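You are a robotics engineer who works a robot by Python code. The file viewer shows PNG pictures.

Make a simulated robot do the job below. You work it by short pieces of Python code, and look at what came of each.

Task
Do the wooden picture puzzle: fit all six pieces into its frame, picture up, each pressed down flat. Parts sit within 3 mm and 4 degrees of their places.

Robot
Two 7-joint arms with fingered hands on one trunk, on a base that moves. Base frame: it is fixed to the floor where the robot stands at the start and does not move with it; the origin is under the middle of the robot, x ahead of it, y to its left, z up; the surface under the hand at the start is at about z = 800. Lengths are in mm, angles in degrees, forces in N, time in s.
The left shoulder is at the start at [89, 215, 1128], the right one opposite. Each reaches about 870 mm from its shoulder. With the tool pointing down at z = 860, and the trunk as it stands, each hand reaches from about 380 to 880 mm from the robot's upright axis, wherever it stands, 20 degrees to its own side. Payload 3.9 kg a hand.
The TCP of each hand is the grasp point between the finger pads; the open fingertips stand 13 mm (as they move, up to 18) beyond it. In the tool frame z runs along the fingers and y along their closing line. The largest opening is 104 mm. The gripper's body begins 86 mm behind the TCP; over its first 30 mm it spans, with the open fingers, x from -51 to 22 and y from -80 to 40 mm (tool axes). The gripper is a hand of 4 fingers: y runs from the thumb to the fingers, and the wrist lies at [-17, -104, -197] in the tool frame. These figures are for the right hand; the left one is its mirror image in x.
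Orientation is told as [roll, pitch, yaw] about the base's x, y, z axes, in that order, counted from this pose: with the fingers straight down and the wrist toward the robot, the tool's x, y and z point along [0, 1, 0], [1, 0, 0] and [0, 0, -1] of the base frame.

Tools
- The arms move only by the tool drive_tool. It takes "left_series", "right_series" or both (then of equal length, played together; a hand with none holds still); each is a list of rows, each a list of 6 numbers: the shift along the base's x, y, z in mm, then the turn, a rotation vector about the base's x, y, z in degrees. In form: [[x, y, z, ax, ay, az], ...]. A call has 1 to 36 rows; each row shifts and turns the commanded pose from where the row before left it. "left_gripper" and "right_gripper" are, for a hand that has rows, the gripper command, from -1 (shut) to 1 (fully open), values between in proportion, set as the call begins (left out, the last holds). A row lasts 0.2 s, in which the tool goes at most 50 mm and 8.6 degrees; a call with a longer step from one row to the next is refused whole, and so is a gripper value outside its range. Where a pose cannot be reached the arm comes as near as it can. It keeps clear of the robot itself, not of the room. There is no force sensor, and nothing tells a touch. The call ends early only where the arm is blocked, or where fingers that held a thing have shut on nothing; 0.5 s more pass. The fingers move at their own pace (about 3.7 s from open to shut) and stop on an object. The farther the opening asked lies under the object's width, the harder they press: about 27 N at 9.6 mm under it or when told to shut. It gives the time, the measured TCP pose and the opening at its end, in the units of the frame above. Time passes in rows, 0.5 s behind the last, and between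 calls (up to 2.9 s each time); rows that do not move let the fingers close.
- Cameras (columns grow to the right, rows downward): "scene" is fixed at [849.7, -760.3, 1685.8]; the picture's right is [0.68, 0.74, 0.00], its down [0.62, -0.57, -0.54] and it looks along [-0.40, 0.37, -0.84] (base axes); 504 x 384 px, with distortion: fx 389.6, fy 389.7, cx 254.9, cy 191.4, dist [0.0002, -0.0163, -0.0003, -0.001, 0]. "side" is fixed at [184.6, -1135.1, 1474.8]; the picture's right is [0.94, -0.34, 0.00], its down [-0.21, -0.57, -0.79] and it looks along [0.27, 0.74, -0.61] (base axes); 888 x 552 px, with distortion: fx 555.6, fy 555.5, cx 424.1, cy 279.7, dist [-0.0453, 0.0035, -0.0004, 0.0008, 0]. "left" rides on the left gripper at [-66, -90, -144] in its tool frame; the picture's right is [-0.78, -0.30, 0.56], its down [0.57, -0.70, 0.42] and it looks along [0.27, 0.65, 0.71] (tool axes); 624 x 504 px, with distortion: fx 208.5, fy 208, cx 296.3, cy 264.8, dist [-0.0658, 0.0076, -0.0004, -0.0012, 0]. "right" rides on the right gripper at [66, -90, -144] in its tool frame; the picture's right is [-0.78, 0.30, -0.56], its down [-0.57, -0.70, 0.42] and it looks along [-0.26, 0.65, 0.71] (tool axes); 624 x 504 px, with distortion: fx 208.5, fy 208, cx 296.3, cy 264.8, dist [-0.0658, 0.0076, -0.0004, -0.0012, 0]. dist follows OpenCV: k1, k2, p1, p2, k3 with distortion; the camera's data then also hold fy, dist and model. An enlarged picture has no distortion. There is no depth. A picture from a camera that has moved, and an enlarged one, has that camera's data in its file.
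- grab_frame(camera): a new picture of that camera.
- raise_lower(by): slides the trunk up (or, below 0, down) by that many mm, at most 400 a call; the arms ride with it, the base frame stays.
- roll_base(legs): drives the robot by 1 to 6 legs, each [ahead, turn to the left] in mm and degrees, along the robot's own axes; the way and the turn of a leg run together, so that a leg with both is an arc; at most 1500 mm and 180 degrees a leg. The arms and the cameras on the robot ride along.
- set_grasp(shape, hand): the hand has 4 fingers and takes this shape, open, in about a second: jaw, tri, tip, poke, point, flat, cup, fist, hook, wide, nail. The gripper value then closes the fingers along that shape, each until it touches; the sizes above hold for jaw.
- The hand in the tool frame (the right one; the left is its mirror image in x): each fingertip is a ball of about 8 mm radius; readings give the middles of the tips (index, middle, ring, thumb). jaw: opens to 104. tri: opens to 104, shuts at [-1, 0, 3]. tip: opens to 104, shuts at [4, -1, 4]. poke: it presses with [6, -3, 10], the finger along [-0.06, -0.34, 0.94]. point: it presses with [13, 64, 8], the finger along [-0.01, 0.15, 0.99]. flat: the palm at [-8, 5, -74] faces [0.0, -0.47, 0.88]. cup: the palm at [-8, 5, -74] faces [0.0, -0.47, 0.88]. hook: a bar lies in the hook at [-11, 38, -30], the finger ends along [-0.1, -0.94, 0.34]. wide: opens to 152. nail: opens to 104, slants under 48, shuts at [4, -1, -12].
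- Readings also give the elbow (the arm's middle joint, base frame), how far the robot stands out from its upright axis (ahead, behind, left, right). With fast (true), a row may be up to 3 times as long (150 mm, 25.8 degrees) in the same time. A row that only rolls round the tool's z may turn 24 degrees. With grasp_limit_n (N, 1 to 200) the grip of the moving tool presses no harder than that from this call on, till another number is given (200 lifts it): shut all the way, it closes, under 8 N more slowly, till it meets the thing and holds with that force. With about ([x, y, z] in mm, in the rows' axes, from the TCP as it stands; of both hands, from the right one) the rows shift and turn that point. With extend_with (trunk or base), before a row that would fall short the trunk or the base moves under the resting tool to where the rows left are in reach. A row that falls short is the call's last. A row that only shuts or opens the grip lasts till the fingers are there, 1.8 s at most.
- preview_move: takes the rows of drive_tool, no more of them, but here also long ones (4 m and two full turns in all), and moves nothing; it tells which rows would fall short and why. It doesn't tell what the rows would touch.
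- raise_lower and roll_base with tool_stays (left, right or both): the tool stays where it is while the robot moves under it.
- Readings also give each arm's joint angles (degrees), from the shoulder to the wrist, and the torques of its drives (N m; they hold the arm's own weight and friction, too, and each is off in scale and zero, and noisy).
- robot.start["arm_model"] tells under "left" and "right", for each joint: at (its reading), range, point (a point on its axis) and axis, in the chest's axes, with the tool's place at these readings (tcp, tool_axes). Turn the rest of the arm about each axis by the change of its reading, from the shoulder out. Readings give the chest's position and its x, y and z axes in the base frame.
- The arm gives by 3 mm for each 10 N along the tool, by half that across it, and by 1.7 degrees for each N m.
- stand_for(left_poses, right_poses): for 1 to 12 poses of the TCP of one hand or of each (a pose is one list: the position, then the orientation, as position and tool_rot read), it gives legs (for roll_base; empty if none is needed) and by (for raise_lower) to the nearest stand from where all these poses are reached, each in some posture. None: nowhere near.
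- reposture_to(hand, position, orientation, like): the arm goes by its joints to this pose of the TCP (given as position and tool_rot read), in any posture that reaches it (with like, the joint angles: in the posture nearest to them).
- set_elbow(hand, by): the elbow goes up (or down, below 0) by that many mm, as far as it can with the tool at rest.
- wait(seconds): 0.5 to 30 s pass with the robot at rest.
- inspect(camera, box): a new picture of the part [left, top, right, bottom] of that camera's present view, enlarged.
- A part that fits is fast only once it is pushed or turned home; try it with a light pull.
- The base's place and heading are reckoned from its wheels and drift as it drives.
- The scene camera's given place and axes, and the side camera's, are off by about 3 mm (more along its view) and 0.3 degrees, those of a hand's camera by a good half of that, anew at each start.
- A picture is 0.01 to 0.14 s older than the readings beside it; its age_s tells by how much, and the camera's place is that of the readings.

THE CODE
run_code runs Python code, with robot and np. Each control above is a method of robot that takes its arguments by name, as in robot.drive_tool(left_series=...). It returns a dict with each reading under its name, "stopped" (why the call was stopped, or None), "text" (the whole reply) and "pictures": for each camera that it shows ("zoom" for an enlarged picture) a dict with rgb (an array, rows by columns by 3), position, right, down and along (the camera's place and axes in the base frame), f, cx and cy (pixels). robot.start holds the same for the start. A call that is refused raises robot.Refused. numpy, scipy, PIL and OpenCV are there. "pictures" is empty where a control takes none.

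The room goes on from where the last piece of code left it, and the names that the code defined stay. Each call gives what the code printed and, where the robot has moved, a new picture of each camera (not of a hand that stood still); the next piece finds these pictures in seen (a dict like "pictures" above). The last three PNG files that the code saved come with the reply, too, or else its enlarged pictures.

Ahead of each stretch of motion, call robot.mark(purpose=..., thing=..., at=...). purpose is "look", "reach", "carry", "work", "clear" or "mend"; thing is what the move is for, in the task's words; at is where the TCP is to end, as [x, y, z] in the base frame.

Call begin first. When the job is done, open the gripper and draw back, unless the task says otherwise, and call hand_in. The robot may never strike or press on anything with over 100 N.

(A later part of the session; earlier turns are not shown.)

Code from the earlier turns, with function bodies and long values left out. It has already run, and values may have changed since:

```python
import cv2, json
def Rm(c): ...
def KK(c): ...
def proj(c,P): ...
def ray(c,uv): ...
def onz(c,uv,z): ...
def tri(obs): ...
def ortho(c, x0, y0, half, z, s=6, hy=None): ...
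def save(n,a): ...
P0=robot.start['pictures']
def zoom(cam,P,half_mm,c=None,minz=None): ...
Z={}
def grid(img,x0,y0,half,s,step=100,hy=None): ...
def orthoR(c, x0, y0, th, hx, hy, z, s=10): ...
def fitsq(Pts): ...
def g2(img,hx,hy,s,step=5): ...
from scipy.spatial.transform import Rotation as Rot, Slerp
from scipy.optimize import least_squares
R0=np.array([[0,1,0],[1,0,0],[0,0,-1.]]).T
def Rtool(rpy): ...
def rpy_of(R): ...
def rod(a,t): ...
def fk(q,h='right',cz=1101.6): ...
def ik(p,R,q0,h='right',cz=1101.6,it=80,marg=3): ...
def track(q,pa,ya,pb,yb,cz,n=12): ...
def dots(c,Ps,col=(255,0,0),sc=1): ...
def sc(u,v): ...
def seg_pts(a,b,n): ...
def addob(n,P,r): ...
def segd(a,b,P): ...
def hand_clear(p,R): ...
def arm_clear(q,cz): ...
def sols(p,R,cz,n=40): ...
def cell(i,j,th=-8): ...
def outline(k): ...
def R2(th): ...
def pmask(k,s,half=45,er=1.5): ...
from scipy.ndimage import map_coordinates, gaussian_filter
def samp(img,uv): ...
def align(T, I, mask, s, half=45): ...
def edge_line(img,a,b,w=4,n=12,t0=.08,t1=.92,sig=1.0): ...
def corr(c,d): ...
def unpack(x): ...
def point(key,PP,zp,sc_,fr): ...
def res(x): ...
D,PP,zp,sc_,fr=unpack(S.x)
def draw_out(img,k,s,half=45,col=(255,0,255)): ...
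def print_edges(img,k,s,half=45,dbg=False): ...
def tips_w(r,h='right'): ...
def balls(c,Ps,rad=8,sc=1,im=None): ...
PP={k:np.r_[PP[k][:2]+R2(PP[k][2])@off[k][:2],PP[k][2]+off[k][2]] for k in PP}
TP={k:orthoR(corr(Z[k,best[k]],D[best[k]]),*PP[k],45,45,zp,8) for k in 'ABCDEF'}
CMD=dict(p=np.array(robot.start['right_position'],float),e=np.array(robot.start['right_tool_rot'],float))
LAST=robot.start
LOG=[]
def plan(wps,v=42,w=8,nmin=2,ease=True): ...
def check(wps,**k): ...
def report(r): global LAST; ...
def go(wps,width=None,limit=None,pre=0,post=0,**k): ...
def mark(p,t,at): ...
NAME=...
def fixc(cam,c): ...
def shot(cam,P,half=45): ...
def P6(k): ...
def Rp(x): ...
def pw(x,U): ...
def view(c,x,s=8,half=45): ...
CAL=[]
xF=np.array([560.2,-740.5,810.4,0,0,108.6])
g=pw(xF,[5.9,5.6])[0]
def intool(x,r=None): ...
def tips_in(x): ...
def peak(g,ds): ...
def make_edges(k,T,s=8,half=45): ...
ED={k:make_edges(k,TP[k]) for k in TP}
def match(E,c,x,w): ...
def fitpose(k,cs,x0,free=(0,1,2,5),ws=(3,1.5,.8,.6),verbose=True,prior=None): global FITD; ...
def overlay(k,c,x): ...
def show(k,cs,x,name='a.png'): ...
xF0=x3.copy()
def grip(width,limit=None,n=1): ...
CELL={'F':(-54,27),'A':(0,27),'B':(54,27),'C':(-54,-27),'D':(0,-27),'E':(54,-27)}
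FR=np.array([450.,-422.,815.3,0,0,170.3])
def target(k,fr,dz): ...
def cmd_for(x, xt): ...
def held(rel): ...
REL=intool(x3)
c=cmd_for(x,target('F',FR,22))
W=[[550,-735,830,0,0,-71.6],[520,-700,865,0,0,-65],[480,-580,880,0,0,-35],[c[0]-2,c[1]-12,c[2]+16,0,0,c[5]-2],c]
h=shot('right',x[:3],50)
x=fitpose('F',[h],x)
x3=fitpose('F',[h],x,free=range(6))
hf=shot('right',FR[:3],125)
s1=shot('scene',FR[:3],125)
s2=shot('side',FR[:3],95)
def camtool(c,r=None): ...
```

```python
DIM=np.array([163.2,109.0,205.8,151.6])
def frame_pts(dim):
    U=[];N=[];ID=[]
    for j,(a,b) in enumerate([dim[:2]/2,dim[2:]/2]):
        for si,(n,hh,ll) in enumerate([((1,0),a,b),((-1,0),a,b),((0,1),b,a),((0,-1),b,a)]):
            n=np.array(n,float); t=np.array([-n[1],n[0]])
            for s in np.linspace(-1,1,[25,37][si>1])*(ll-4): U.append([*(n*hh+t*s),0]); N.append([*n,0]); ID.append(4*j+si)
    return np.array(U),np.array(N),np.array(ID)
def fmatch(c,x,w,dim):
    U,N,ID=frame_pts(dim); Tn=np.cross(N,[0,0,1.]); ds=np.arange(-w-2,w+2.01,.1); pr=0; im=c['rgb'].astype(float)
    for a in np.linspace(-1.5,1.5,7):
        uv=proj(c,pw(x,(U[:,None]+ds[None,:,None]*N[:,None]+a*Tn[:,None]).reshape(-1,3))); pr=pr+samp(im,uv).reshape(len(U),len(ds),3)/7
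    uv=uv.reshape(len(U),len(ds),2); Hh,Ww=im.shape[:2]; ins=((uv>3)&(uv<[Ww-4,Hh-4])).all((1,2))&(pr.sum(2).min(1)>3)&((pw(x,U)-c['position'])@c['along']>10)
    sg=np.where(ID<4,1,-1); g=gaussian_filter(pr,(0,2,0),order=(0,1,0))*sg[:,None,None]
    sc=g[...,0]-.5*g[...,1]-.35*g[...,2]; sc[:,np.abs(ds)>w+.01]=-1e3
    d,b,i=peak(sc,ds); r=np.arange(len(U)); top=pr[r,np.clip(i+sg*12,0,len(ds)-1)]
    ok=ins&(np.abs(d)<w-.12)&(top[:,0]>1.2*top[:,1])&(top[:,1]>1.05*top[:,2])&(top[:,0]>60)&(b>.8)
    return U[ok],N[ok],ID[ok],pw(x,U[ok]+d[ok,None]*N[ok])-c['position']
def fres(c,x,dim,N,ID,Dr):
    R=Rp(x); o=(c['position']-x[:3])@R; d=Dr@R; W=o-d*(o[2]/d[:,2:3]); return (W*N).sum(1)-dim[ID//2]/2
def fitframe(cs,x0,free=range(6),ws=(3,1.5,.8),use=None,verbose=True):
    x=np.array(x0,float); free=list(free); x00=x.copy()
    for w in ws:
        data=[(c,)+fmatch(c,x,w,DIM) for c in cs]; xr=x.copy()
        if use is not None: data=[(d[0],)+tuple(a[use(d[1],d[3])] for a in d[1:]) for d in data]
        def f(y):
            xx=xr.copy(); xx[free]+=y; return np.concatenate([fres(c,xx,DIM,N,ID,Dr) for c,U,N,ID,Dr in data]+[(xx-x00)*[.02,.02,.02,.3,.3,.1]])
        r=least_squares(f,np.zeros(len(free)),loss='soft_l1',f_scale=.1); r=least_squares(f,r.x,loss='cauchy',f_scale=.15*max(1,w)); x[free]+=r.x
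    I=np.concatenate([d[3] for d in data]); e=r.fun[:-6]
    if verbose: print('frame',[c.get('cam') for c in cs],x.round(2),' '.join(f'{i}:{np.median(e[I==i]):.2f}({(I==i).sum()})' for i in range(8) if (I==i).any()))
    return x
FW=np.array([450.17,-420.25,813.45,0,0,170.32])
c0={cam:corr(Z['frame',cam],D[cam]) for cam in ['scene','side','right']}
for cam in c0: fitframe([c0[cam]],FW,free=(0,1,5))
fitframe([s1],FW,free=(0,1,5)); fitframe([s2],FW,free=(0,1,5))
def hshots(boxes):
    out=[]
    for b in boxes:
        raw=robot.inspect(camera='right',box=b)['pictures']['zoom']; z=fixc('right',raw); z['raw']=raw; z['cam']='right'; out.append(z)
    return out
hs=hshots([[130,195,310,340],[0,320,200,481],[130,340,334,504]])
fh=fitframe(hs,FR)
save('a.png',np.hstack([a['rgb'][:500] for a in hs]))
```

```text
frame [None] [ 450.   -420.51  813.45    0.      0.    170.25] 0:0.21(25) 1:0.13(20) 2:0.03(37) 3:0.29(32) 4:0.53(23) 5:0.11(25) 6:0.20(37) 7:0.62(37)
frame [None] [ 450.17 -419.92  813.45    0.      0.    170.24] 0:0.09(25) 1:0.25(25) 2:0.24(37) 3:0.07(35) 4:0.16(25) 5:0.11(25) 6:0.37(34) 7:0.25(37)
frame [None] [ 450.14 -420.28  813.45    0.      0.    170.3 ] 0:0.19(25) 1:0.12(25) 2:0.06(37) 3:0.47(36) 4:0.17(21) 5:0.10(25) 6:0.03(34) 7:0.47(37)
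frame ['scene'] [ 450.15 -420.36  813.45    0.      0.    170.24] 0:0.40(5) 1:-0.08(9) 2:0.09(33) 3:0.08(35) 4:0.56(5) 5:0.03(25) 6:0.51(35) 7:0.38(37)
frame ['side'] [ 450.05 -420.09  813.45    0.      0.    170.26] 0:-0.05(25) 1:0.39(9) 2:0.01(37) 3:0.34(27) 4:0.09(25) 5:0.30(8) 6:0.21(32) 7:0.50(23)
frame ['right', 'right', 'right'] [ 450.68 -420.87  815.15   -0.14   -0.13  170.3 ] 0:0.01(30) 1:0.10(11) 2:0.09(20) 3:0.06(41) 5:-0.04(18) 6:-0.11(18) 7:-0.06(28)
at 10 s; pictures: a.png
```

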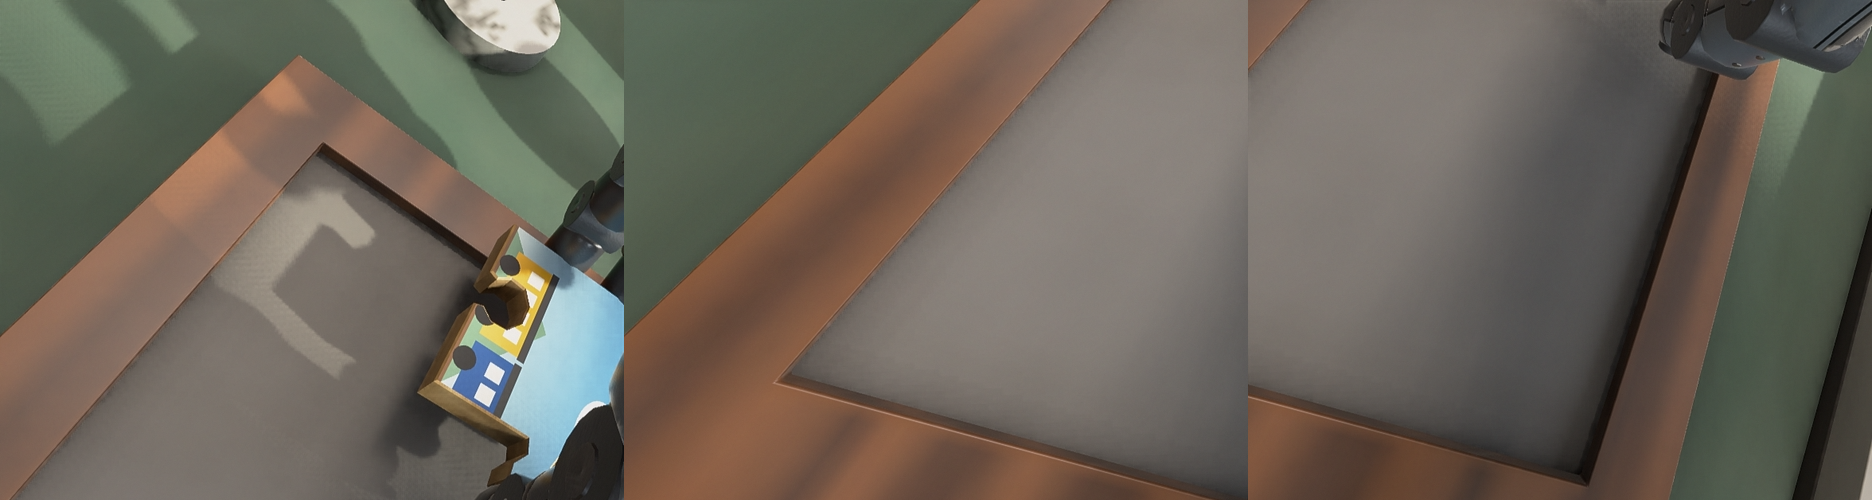

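```python
for k in 'CDE':
    E=ED[k]; m=(np.abs(E['N'][:,0])>.999)&(E['U'][:,1]<7)&(E['U'][:,1]>-4); u=np.sort(E['U'][m,0]); print(k,[round(float(a.mean()),2) for a in np.split(u,np.nonzero(np.diff(u)>1)[0]+1)])
DIM=np.array([163.55,109.4,206.15,152.0])
FW=fitframe([c0['scene'],c0['side'],c0['right']],FW,free=(0,1,2,5))
def rebase(c,fh):
    R=Rp(FW)@Rp(fh).T; c=dict(c); c['position']=FW[:3]+R@(c['position']-fh[:3])
    for a in ('right','down','along'): c[a]=R@c[a]
    return c
def rel(k,x,fr=None):
    fr=FW if fr is None else fr
    return np.r_[(x[:3]-fr[:3])@Rp(fr)-[*CELL[k],0],Rot.from_matrix(Rp(fr).T@Rp(x)).as_euler('xyz',degrees=True)]
fh=fitframe(hs,fh); hw=rebase(h,fh)
xa=fitpose('F',[hw],x3+np.r_[FW[:3]-fh[:3],0,0,0],free=range(6)); print(rel('F',xa))
xb=fitpose('F',[hw,s2],xa,free=range(6)); print(rel('F',xb))
xc=fitpose('F',[s2],xb,free=(0,1,5)); print(rel('F',xc))
show('F',[hw,s2],xb)
# rim height over floor and table
for n,top,bot in [('recess',(178,194),(180,203)),('base',(157,458),(160,492))]:
    p=onz(c0['side'],top,FW[2])[0]; zs=np.arange(0,25,.1); uv=proj(c0['side'],p-np.outer(zs,[0,0,1])); print(n,zs[np.linalg.norm(uv-bot,axis=1).argmin()])
```

```text
C [-22.95, 1.42, 9.43]
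D [-20.21, -12.2, 12.17, 20.17]
E [-34.51, -10.14, -2.12, 22.25]
frame [None, None, None] [ 450.09 -420.13  813.57    0.      0.    170.28] 0:-0.05(75) 1:0.03(74) 2:0.01(111) 3:-0.08(96) 4:-0.02(71) 5:-0.06(75) 6:0.09(105) 7:0.07(111)
frame ['right', 'right', 'right'] [ 450.71 -420.99  814.71   -0.17   -0.03  170.3 ] 0:0.01(30) 1:0.10(11) 2:0.05(20) 3:0.03(41) 5:-0.04(18) 6:-0.06(18) 7:-0.05(28)
F ['right'] [ 499.58 -456.01  834.84    0.38    0.26  170.22] med [0.013] n [463]
[-0.84  0.01 21.27  0.38  0.26 -0.06]
F ['right', 'side'] [ 499.7  -456.07  834.68    0.23    0.08  170.2 ] med [0.026, 0.092] n [465, 343]
[-0.96  0.05 21.11  0.23  0.08 -0.08]
F ['side'] [ 499.85 -456.05  834.68    0.23    0.08  170.32] med [0.039] n [346]
[-1.11  0.01 21.11  0.23  0.08  0.03]
recess 4.2
base 15.200000000000001
at 10 s; pictures: a.png
```

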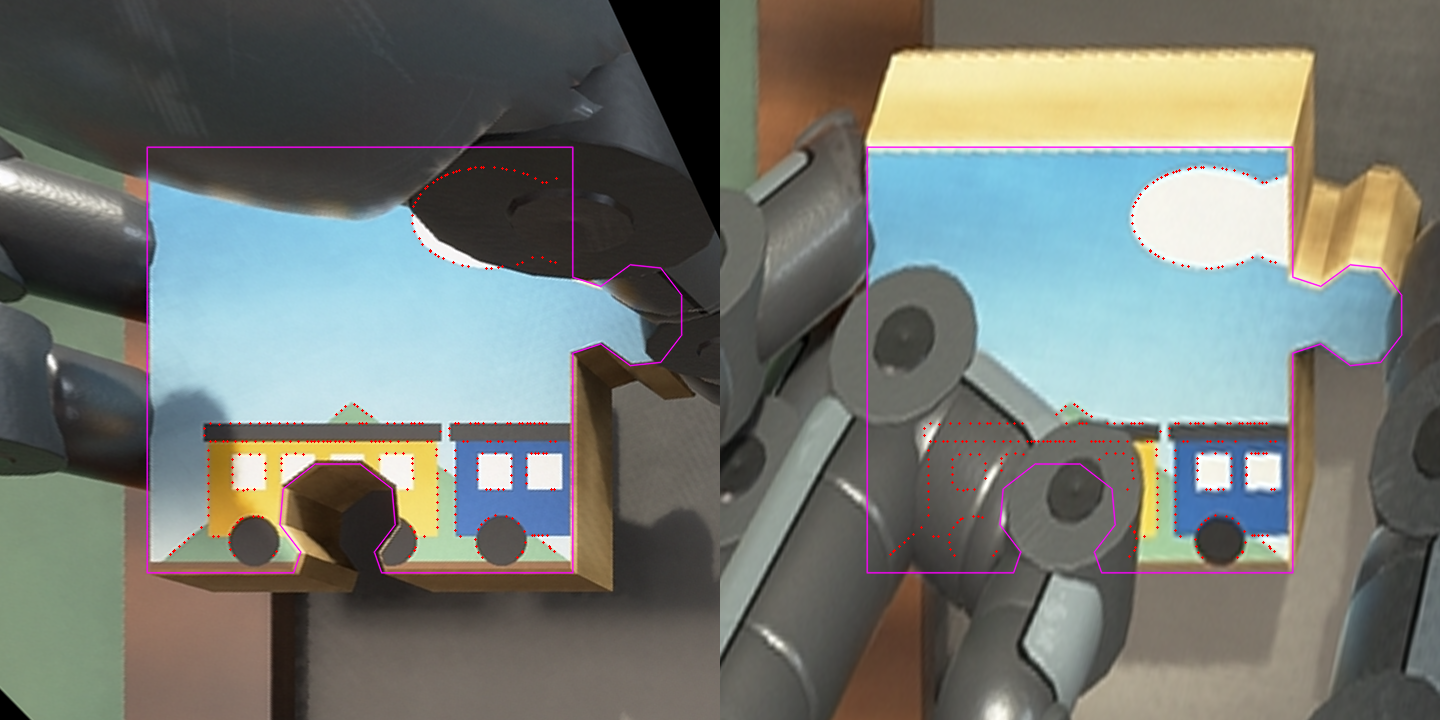

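```python
PP['E'][:2]+=R2(PP['E'][2])@[-.7,0]; TP['E']=orthoR(corr(Z['E','side'],D['side']),*PP['E'],45,45,zp,8); ED['E']=make_edges('E',TP['E'])
def frame_boxes(c):
    U,N,ID=frame_pts(DIM); P=pw(FW,U); P=P[(P-c['position'])@c['along']>30]; uv=proj(c,P); uv=uv[((uv>4)&(uv<[620,500])).all(1)]
    boxes=[]
    while len(uv)>12 and len(boxes)<4:
        best=None
        for x0 in range(0,624-200+1,8):
            for y0 in range(0,504-161+1,7):
                m=((uv>[x0+8,y0+8])&(uv<[x0+192,y0+153])).all(1)
                if best is None or m.sum()>best[0].sum(): best=(m,[x0,y0,x0+200,y0+161])
        boxes.append(best[1]); uv=uv[~best[0]]
    return boxes
M={}
def locate(use=None):
    c=fixc('right',robot.grab_frame(camera='right')['pictures']['right']); M['hs']=hshots(frame_boxes(c))
    M['fh']=fitframe(M['hs'],FW+[.4,-1,1.3,0,0,0],ws=(4,2,1,.8),use=use); return M['fh']
def measure(k,x0,cams=('side','scene'),loc=True,ws=(3,1.5,.8,.6),name='a.png'):
    if loc: locate()
    fh=M['fh']; hw=rebase(shot('right',x0[:3],50),fh); x=fitpose(k,[hw],x0,ws=ws,verbose=False); xa=fitpose(k,[hw],x,free=range(6),ws=(1.5,.8,.6)); print('   hand only',rel(k,xa))
    cs=[hw]+[shot(c,x0[:3],50) for c in cams]; xb=fitpose(k,cs,xa,free=range(6),ws=(1.2,.6)); print('   joint    ',rel(k,xb))
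    M['cs']=cs; M['xa']=xa; save(name,np.hstack([overlay(k,c,xb)[30:-30,30:-30] for c in cs])); return xb
xt=target('F',FW,8.5); xb2=xb.copy(); xb2[3:5]=0
c=cmd_for(xb2,xt); print(c)
r=go([c+[0,0,7,0,0,0],c],v=5)
xF=measure('F',xt)
save('b.png',M['cs'][1]['rgb'])
```

```text
[ 488.02 -461.14  827.04    0.      0.     -9.92]
t 11.1 stopped None cmd [ 488.02 -461.14  827.04] [ 0.    0.   -9.92] | read [489.1, -461.7, 829.0] [-0.1, -0.4, -10.0] w 62.8
 tips [[10.2, 38.9, 4.1], [-10.8, 38.7, 4.4], [-30.3, -4.7, -65.2], [-0.1, -39.0, 2.9]] 
 q [-21.9, 74.7, 9.0, 121.1, 49.8, -55.4, 38.9] elbow [33.8, -504.6, 1032.0] chest [-0.2, 1.2, 1101.7] (142, 'upper', 'ladder') 
 tq [5.39, 9.45, 7.43, 1.97, -0.53, 0.41, 0.05]
{"right joints allow a turn about the tool's z of": [130.0, -200.0]}
frame ['right', 'right', 'right', 'right'] [ 450.18 -421.54  815.7    -0.07   -0.1   170.33] 0:0.02(20) 1:0.10(12) 2:0.07(19) 3:0.06(53) 5:-0.04(19) 6:-0.06(18) 7:-0.04(46)
F ['right'] [ 497.81 -456.92  825.71    0.45    0.71  170.1 ] med [0.014] n [448]
   hand only [ 0.75  1.21 12.13  0.45  0.71 -0.19]
F ['right', 'side', 'scene'] [ 497.94 -457.    825.53    0.33    0.57  170.09] med [0.027, 0.069, 0.234] n [446, 327, 5]
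   joint     [ 0.62  1.26 11.96  0.33  0.57 -0.19]
at 11 s; pictures: scene, right, side, a.png, b.png
```

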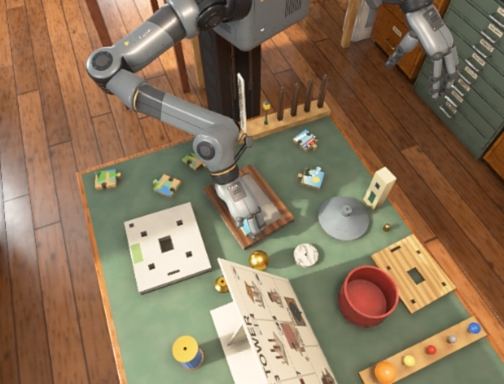

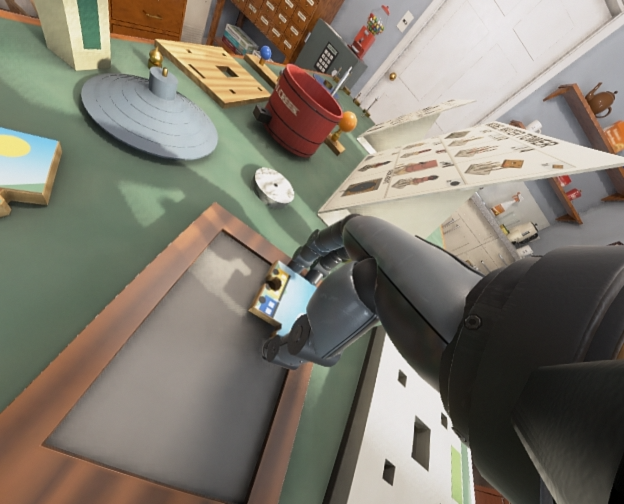

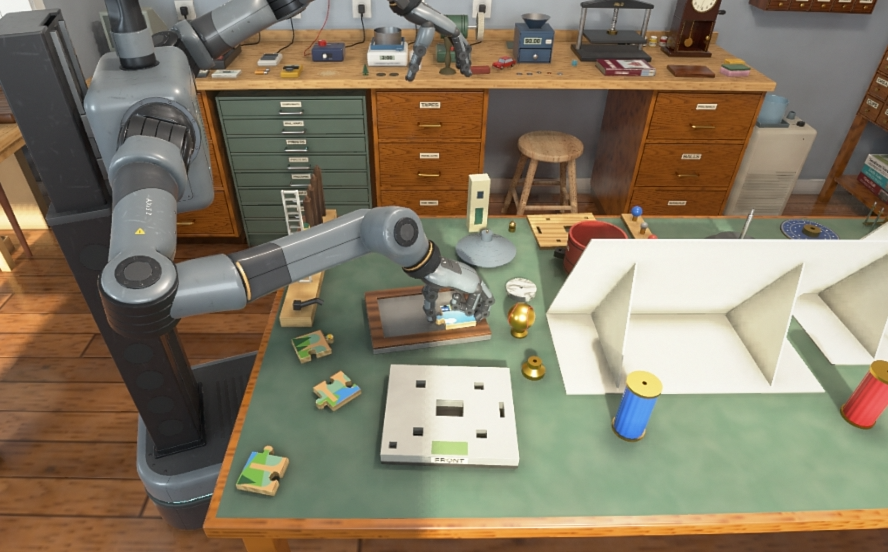

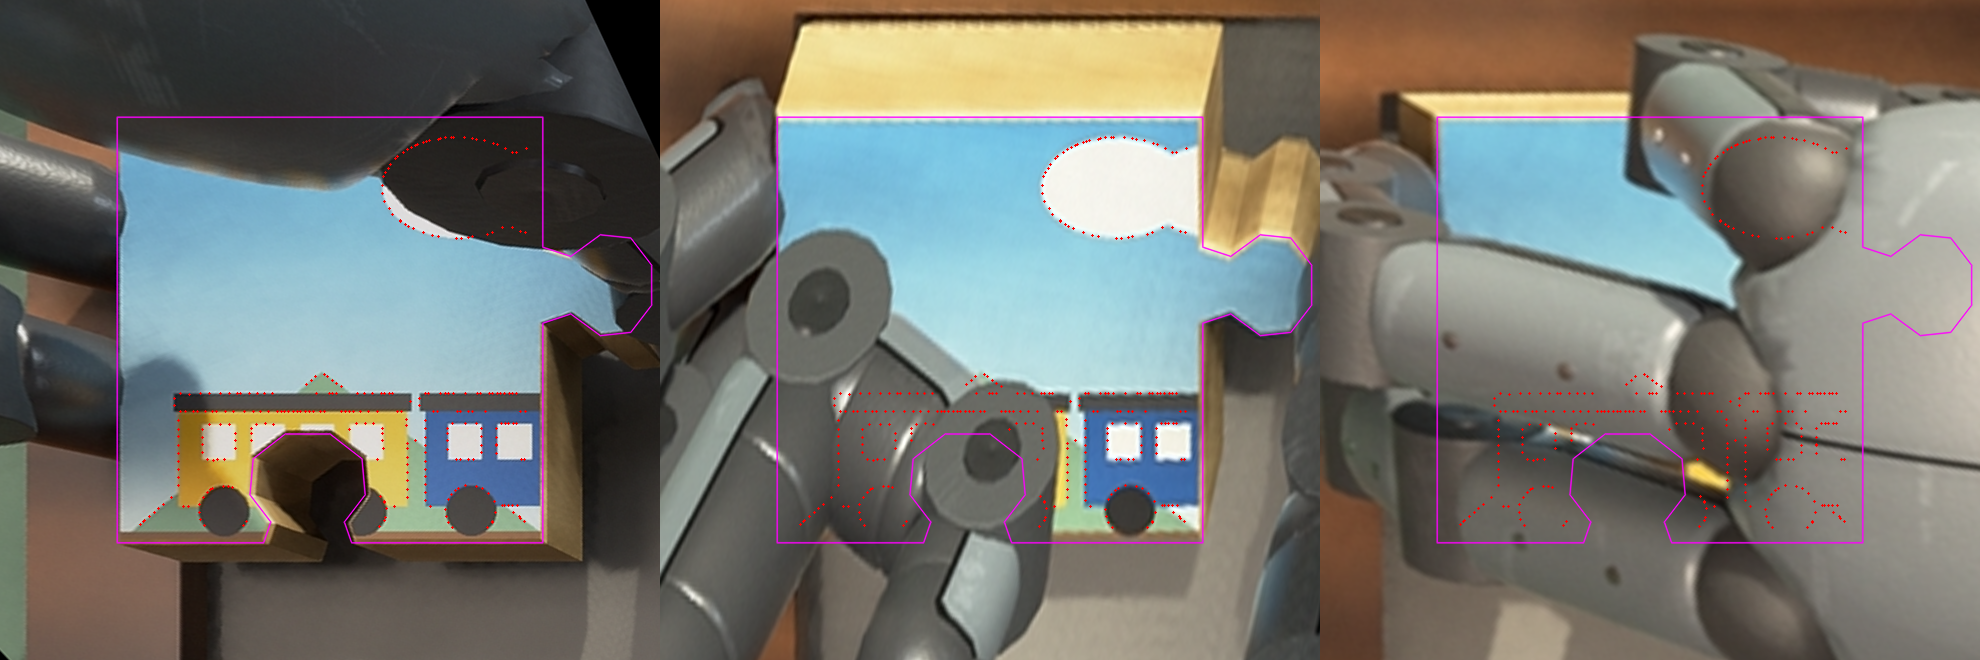

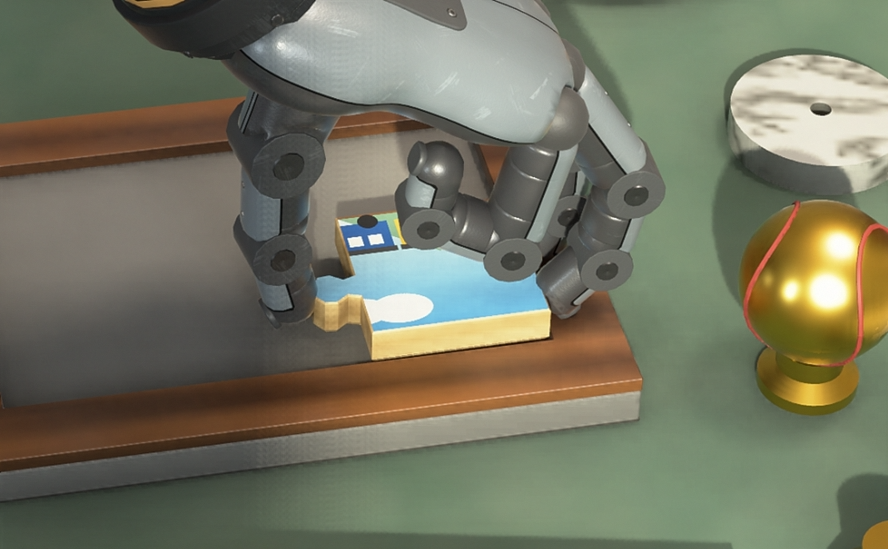

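```python
xF=measure('F',xF,cams=('side',))
def force(a,b):
    q=np.array(b['right_joint angles']); tp,R,pts,ax=fk(q,cz=b['chest position'][2]); J=np.vstack([np.cross(ax,tp-pts).T/1000,ax.T]); dt=np.array(b['right_joint torques'])-a['right_joint torques']
    w=1/np.array([.6,.6,.4,.3,.08,.08,.04]); F=np.linalg.lstsq(np.vstack([J.T*w[:,None],np.diag([.05,.05,.02,3,3,5])]),np.r_[-dt*w,np.zeros(6)],rcond=None)[0]; return F
print(force(LOG[-2][1],LOG[-1][1]))
P=pw(xF,[-30,10,-8])[0]
a=shot('side',P,10); b=shot('scene',P,10)
def crop(c,P,half=90,sc=4):
    u=proj(c,P)[0].round().astype(int); im=np.pad(c['rgb'],((half,half),(half,half),(0,0)))[u[1]:u[1]+2*half,u[0]:u[0]+2*half]; return cv2.resize(im,None,fx=sc,fy=sc,interpolation=cv2.INTER_CUBIC)
save('b.png',np.hstack([crop(a,P),crop(b,P)]))
print(robot.grab_frame(camera='right')['text'])
```

```text
frame ['right', 'right', 'right', 'right'] [ 450.17 -421.53  815.7    -0.05   -0.08  170.33] 0:0.02(20) 1:0.09(12) 2:0.07(19) 3:0.06(52) 5:-0.04(18) 6:-0.07(18) 7:-0.04(46)
F ['right'] [ 497.79 -456.93  825.7     0.42    0.69  170.1 ] med [0.013] n [461]
   hand only [ 0.77  1.22 12.13  0.42  0.69 -0.19]
F ['right', 'side'] [ 497.9  -456.98  825.6     0.45    0.55  170.08] med [0.025, 0.1] n [459, 309]
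   joint     [ 0.66  1.25 12.03  0.45  0.55 -0.2 ]
[ 0.34 -2.06  3.62  0.14 -0.1   0.1 ]
taken
at 11 s; pictures: a.png, b.png
```

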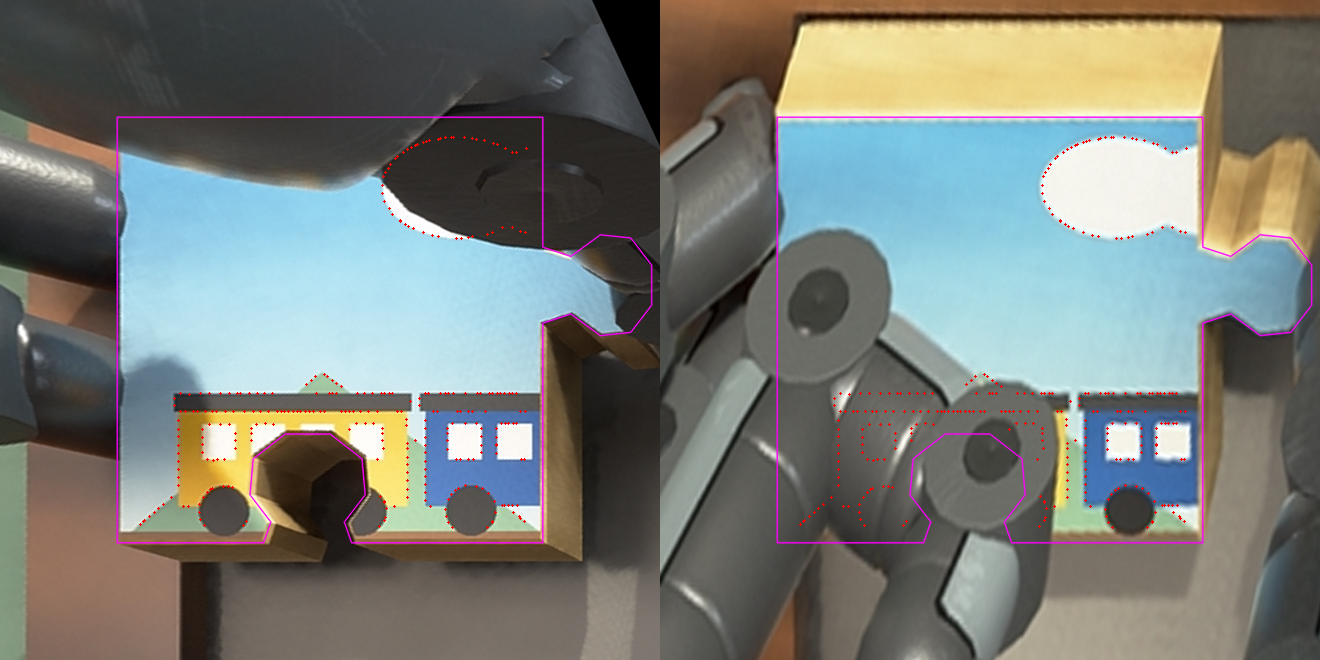

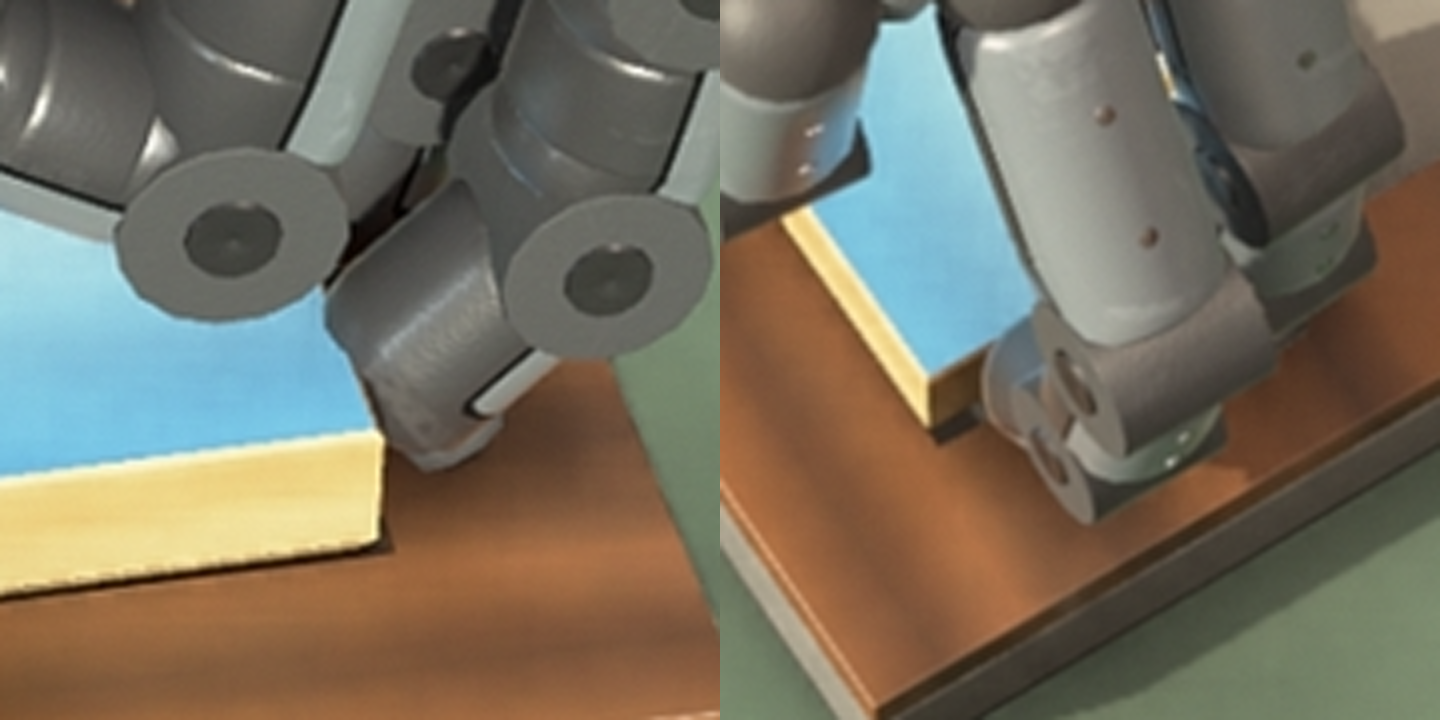

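```python
print(h['raw']['position'],hf['raw']['position'],hs[0]['raw']['position'],M['hs'][0]['raw']['position'])
CT=Rot.from_euler('xyz',[30.82,33.87,159.15],degrees=True).as_matrix(); CP=np.array([66.,-89.4,-143.])
c_=fixc('right',dict(position=CP,right=CT[:,0],down=CT[:,1],along=CT[:,2])); CT=Rm(c_).T; CP=c_['position']
def inhand(c,x):
    R=CT@Rm(c); p=R@(x[:3]-c['position'])+CP; return p,R@Rp(x)
def pin(c,x):
    p,R=inhand(c,x); return np.r_[p,Rot.from_matrix(R0@R).as_euler('xyz',degrees=True)]
print(pin(fixc('right',CAL[1][1]),xF0)); print(pin(hw,xa)); print(pin(M['cs'][0],M['xa']))
for c,l in LOG: print(c,np.array(l['right_position'])-c[:3],fk(l['right_joint angles'])[0]-c[:3],l['chest position'],l['chest axes'][2],l['left_position'])
```

```text
[ 413.5 -379.2  980.8] [ 413.5 -379.2  980.8] [ 413.5 -379.2  980.8] [ 410.7 -380.4  972.2]
[   4.77    6.35    2.49   -0.03    0.08 -179.97]
[   4.58    8.98    2.3     0.07    0.11 -179.94]
[   4.57    8.92    2.26    0.28    0.21 -179.92]
[ 371.8 -478.4 1085.4    0.     0.    -0.2] [0.  0.  0.1] [ 0.94  1.1  -0.53] [0.1, 0.9, 1101.6] [0.0001, -0.0002, 1.0] [598.9, -87.2, 1129.0]
[ 542.9  -730.94  852.      0.      0.    -71.26] [ 0.3  -0.26 -1.1 ] [-0.36  0.91 -1.2 ] [0.3, 0.9, 1101.6] [0.0003, -0.0002, 1.0] [599.2, -87.4, 1128.8]
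[ 552.71 -736.39  813.8     0.      0.    -71.6 ] [ 0.29 -0.01 -1.2 ] [ 1.09  1.44 -0.37] [0.2, 1.0, 1101.6] [0.0002, -0.0001, 1.0] [599.2, -87.3, 1128.8]
[ 552.71 -736.39  813.8     0.      0.    -71.6 ] [ 0.29 -0.01 -1.4 ] [ 1.    1.56 -0.81] [0.1, 1.0, 1101.6] [0.0001, -0.0001, 1.0] [599.1, -87.4, 1128.8]
[ 488.95 -461.34  839.65    0.      0.    -10.  ] [ 1.45  2.14 -0.65] [ 1.42  2.27 -1.19] [0.3, 1.0, 1101.6] [0.0003, -0.0002, 1.0] [599.3, -87.3, 1129.0]
[ 488.02 -461.14  827.04    0.      0.     -9.92] [ 1.08 -0.56  1.96] [1.13 1.4  1.73] [-0.2, 1.2, 1101.7] [-0.0002, 0.0, 1.0] [598.7, -87.2, 1129.1]
at 11 s; pictures: none, as the robot has not moved
```

```python
def nudge(du,dv,dz,de=(0,0,0),**k):
    d=Rp(FW)@[du,dv,dz]; return go([np.r_[CMD['p']+d,CMD['e']+de]],v=k.pop('v',5),**k)
r=nudge(-.5,-1.25,1.5)
xF=measure('F',xF,cams=('side',)); print(force(LOG[4][1],LAST)); print(pin(M['cs'][0],M['xa']))
```

```text
t 11.8 stopped None cmd [ 488.72 -459.99  828.54] [ 0.    0.   -9.92] | read [489.8, -460.2, 829.5] [0.3, -0.3, -9.7] w 62.8
 tips [[10.2, 38.9, 4.1], [-10.8, 38.7, 4.4], [-30.3, -4.7, -65.2], [-0.1, -39.0, 2.9]] 
 q [-21.6, 74.9, 9.0, 120.9, 50.7, -55.4, 38.4] elbow [35.0, -504.8, 1032.2] chest [0.0, 1.0, 1101.6] (142, 'upper', 'ladder') 
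 tq [6.87, 10.59, 9.05, 1.99, -0.76, 0.57, 0.07]
{"right joints allow a turn about the tool's z of": [130.0, -200.0]}
frame ['right', 'right', 'right', 'right'] [ 450.72 -421.08  814.88   -0.07   -0.1   170.31] 0:0.00(29) 1:0.10(12) 2:0.07(19) 3:0.04(55) 5:-0.04(17) 6:-0.08(17) 7:-0.05(42)
F ['right'] [ 498.37 -456.    825.88    0.24    0.54  170.37] med [0.013] n [460]
   hand only [ 0.36  0.21 12.31  0.24  0.54  0.08]
F ['right', 'side'] [ 498.5  -456.07  825.72    0.18    0.43  170.37] med [0.024, 0.083] n [460, 319]
   joint     [ 0.22  0.25 12.15  0.18  0.43  0.08]
[ 0.41 -1.26 -0.07 -0.02 -0.29  0.02]
[   4.59    8.83    2.25    0.4     0.23 -179.94]
at 12 s; pictures: scene, side, a.png
```

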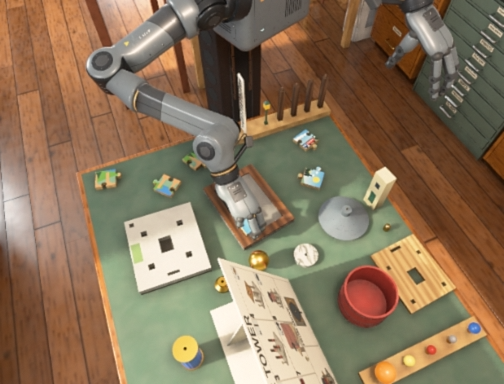

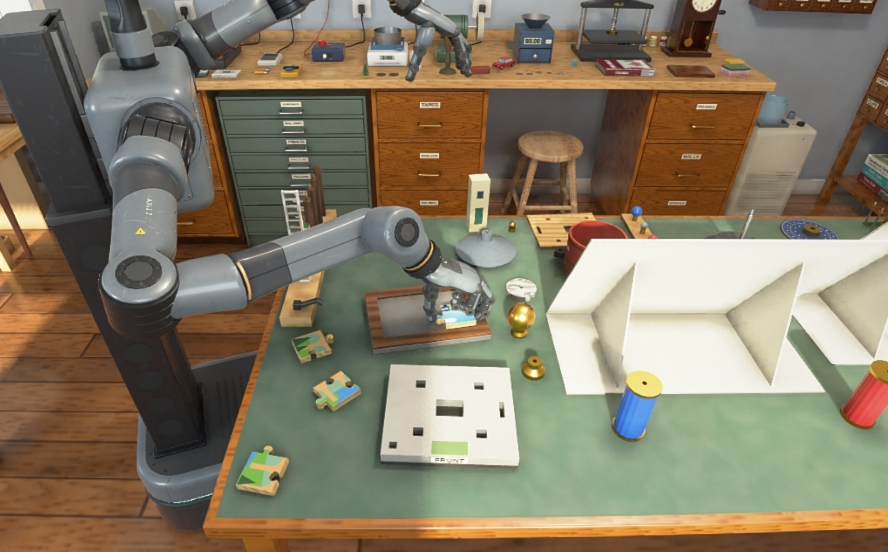

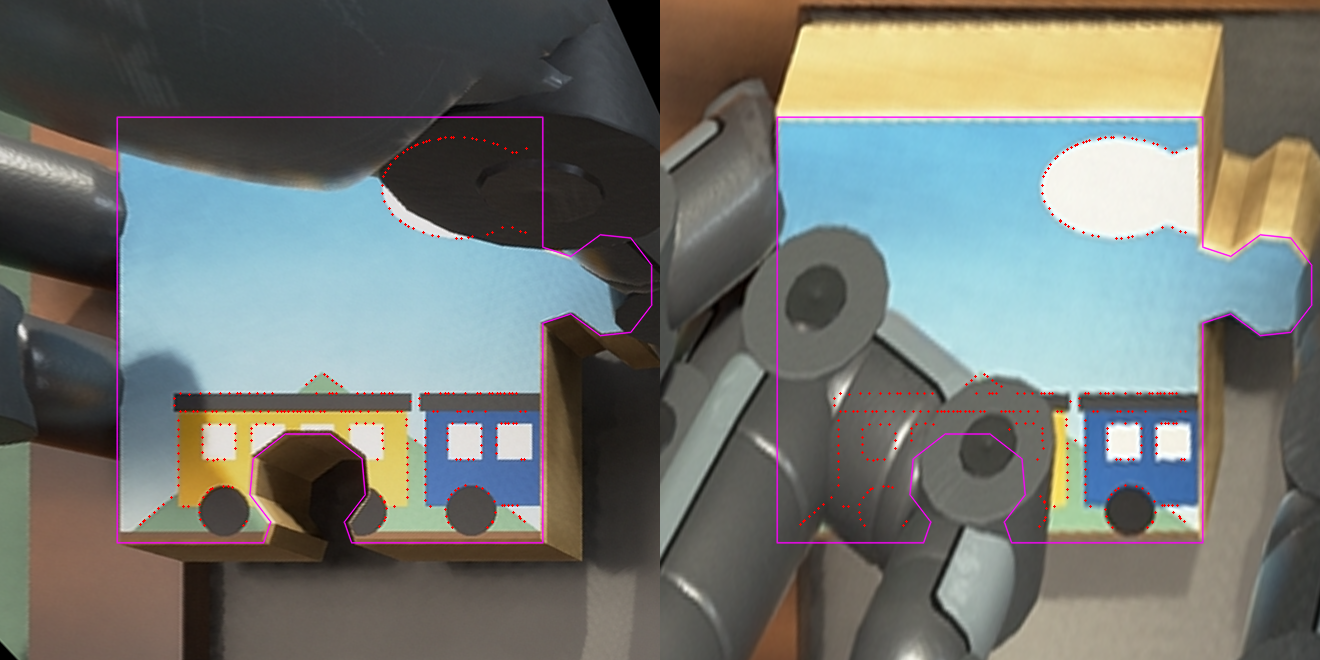

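```python
r=grip(73)
xF=measure('F',target('F',FW,7),cams=('side',),ws=(5,3,1.5,.8)); print(force(LOG[4][1],LAST))
def tcp_world(c): R=(CT@Rm(c)).T; return c['position']-R@CP
print(tcp_world(M['cs'][0]),CMD['p']); save('b.png',M['cs'][1]['rgb'])
```

```text
t 13.0 stopped None cmd [ 488.72 -459.99  828.54] [ 0.    0.   -9.92] | read [489.9, -459.8, 829.3] [0.3, -0.2, -9.6] w 72.9
 tips [[10.4, 44.1, 3.2], [-10.7, 45.8, 3.0], [-30.3, -4.7, -65.2], [-0.1, -44.4, 2.6]] 
 q [-21.6, 74.9, 9.0, 120.9, 50.8, -55.5, 38.3] elbow [36.1, -502.1, 1032.9] chest [0.0, 1.0, 1101.6] (142, 'upper', 'ladder') 
 tq [7.37, 10.86, 9.45, 1.82, -0.98, 0.64, 0.03]
{"right joints allow a turn about the tool's z of": [130.0, -200.0]}
frame ['right', 'right', 'right', 'right'] [ 450.61 -421.14  814.81   -0.09   -0.11  170.29] 0:0.01(29) 1:0.08(12) 2:0.07(18) 3:0.03(57) 5:-0.03(17) 6:-0.07(17) 7:-0.05(43)
F ['right'] [ 498.13 -456.34  821.04    0.09    0.05  170.09] med [0.013] n [494]
   hand only [ 0.54  0.58  7.47  0.09  0.05 -0.2 ]
F ['right', 'side'] [ 498.27 -456.4   820.9     0.06   -0.09  170.1 ] med [0.027, 0.081] n [496, 422]
   joint     [ 0.39  0.62  7.33  0.06 -0.09 -0.19]
[-0.32 -0.75 -0.6   0.04 -0.32  0.01]
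[ 489.02 -458.63  827.98] [ 488.72 -459.99  828.54]
at 13 s; pictures: scene, right, side, a.png, b.png
```

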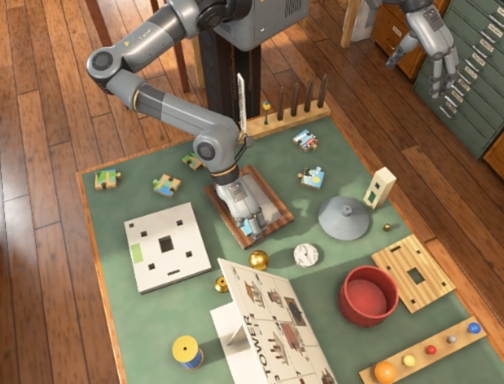

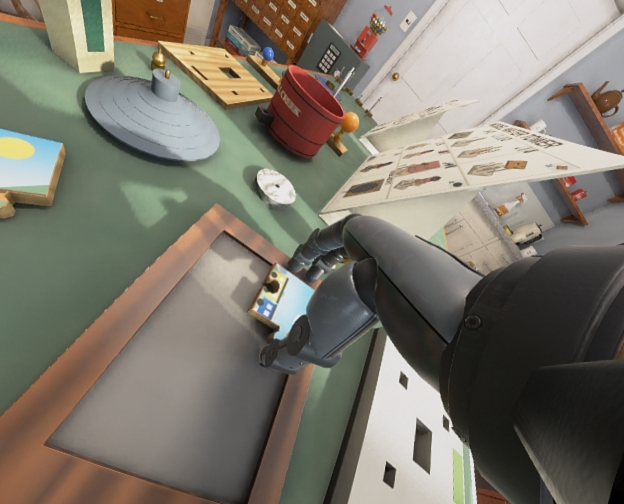

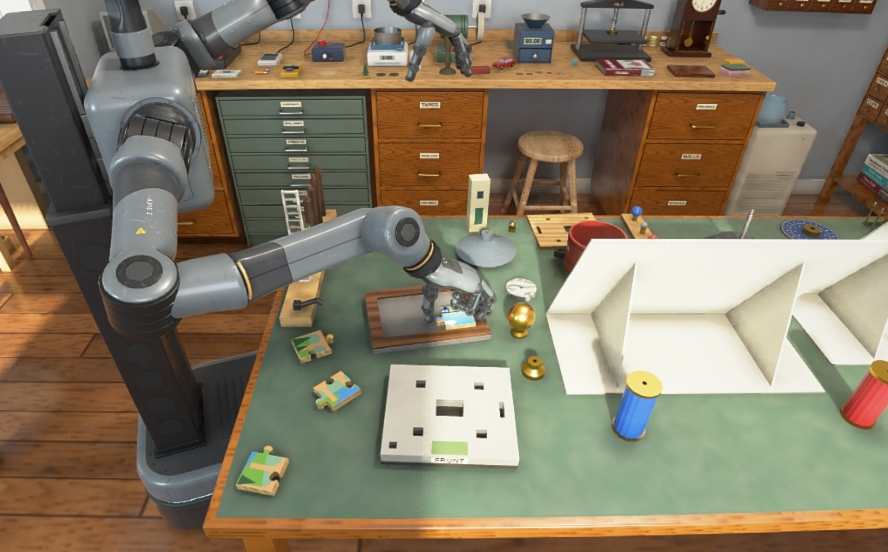

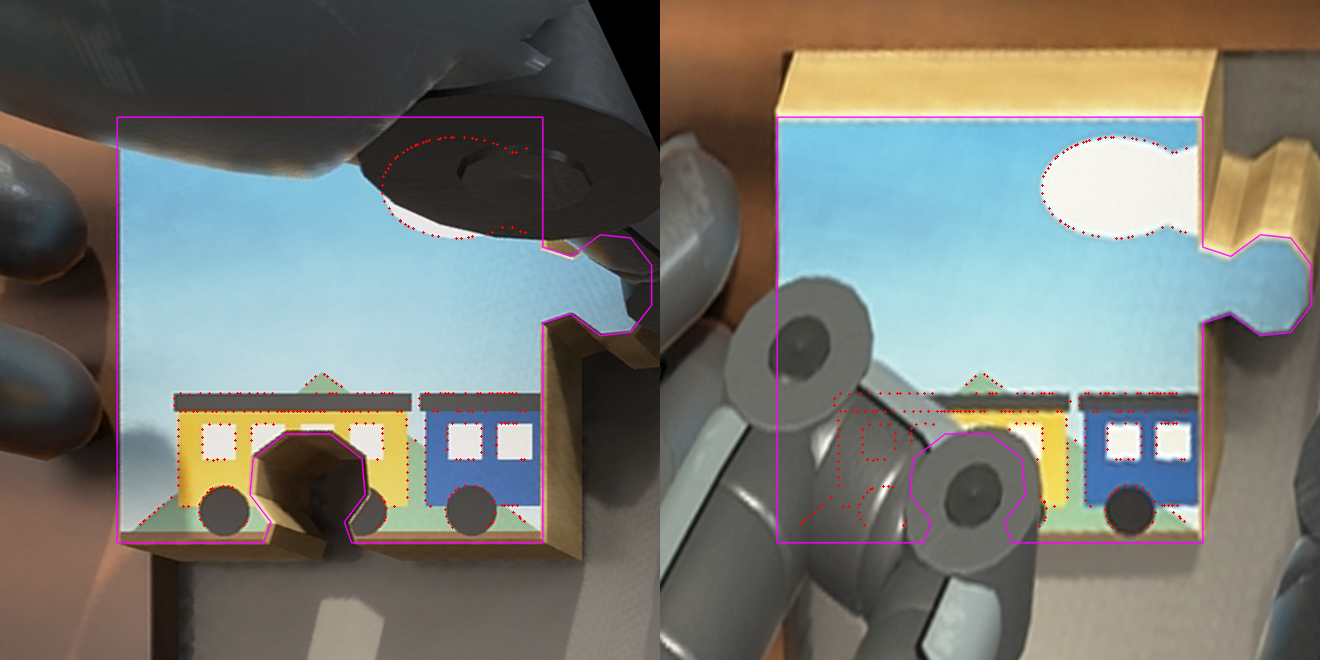

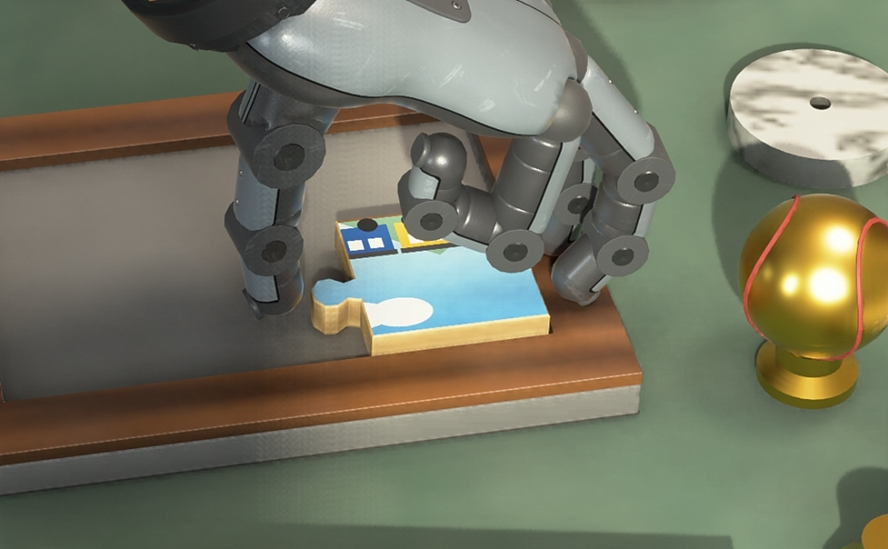

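```python
OFF=CMD['p']-tcp_world(M['cs'][0]); print(OFF)
pc=np.r_[xF[:2]+OFF[:2],xF[2]+12+1.5]
mark('work',NAME['F'],pc-[0,0,5])
r=go([np.r_[CMD['p']+[0,0,9],CMD['e']],np.r_[pc+[0,0,6],CMD['e']]],v=12)
r=go([np.r_[pc-[0,0,5.5],CMD['e']]],width=22,pre=7,v=4,limit=200)
xF2=measure('F',xF,cams=('side',)); print(force(LOG[4][1],LAST)); print(tcp_world(M['cs'][0]),CMD['p']); save('b.png',M['cs'][1]['rgb'])
```

```text
[-0.3  -1.36  0.56]
t 14.1 stopped None cmd [ 497.98 -457.76  840.4 ] [ 0.    0.   -9.92] | read [498.9, -457.6, 840.1] [0.2, 0.1, -9.6] w 73.3
 tips [[10.4, 44.1, 3.2], [-10.7, 45.8, 3.0], [-29.6, -7.2, -54.8], [-0.1, -44.4, 2.6]] 
 q [-19.1, 76.2, 8.4, 120.4, 52.4, -56.7, 38.6] elbow [41.8, -505.0, 1033.5] chest [0.4, 0.9, 1101.6] (140, 'upper', 'ladder') 
 tq [6.97, 11.29, 9.48, 1.75, -0.99, 0.56, 0.11]
{"right joints allow a turn about the tool's z of": [130.0, -200.0]}
t 18.0 stopped None cmd [ 497.98 -457.76  828.9 ] [ 0.    0.   -9.92] | read [499.6, -457.5, 835.7] [0.1, -0.1, -9.5] w 22.4
 tips [[8.1, 19.2, 4.0], [-11.2, 18.6, 3.6], [-29.6, -6.4, -53.8], [-1.8, -19.7, 4.1]] 
 q [-18.1, 76.0, 7.0, 119.7, 51.8, -56.2, 38.6] elbow [47.7, -504.6, 1035.4] chest [-3.0, 0.8, 1102.3] (140, 'upper', 'ladder') 
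 tq [2.31, 8.98, 3.83, 0.22, 0.16, -0.18, -0.02]
{"right joints allow a turn about the tool's z of": [130.0, -200.0]}
frame ['right', 'right', 'right', 'right'] [ 450.58 -421.6   814.93   -0.02   -0.16  170.28] 0:-0.01(14) 1:0.06(10) 2:0.05(26) 3:0.00(52) 5:-0.04(15) 6:-0.05(23) 7:0.00(46)
F ['right'] [ 498.21 -456.29  820.95    0.2     0.15  170.09] med [0.018] n [381]
   hand only [ 0.47  0.52  7.38  0.2   0.15 -0.2 ]
F ['right', 'side'] [ 498.32 -456.34  820.87    0.36    0.24  170.17] med [0.02, 0.09] n [382, 204]
   joint     [ 0.35  0.55  7.3   0.36  0.24 -0.11]
[-2.3  -0.61 12.61  0.   -0.26  0.04]
[ 498.84 -455.8   835.68] [ 497.98 -457.76  828.9 ]
at 18 s; pictures: scene, right, side, a.png, b.png
```

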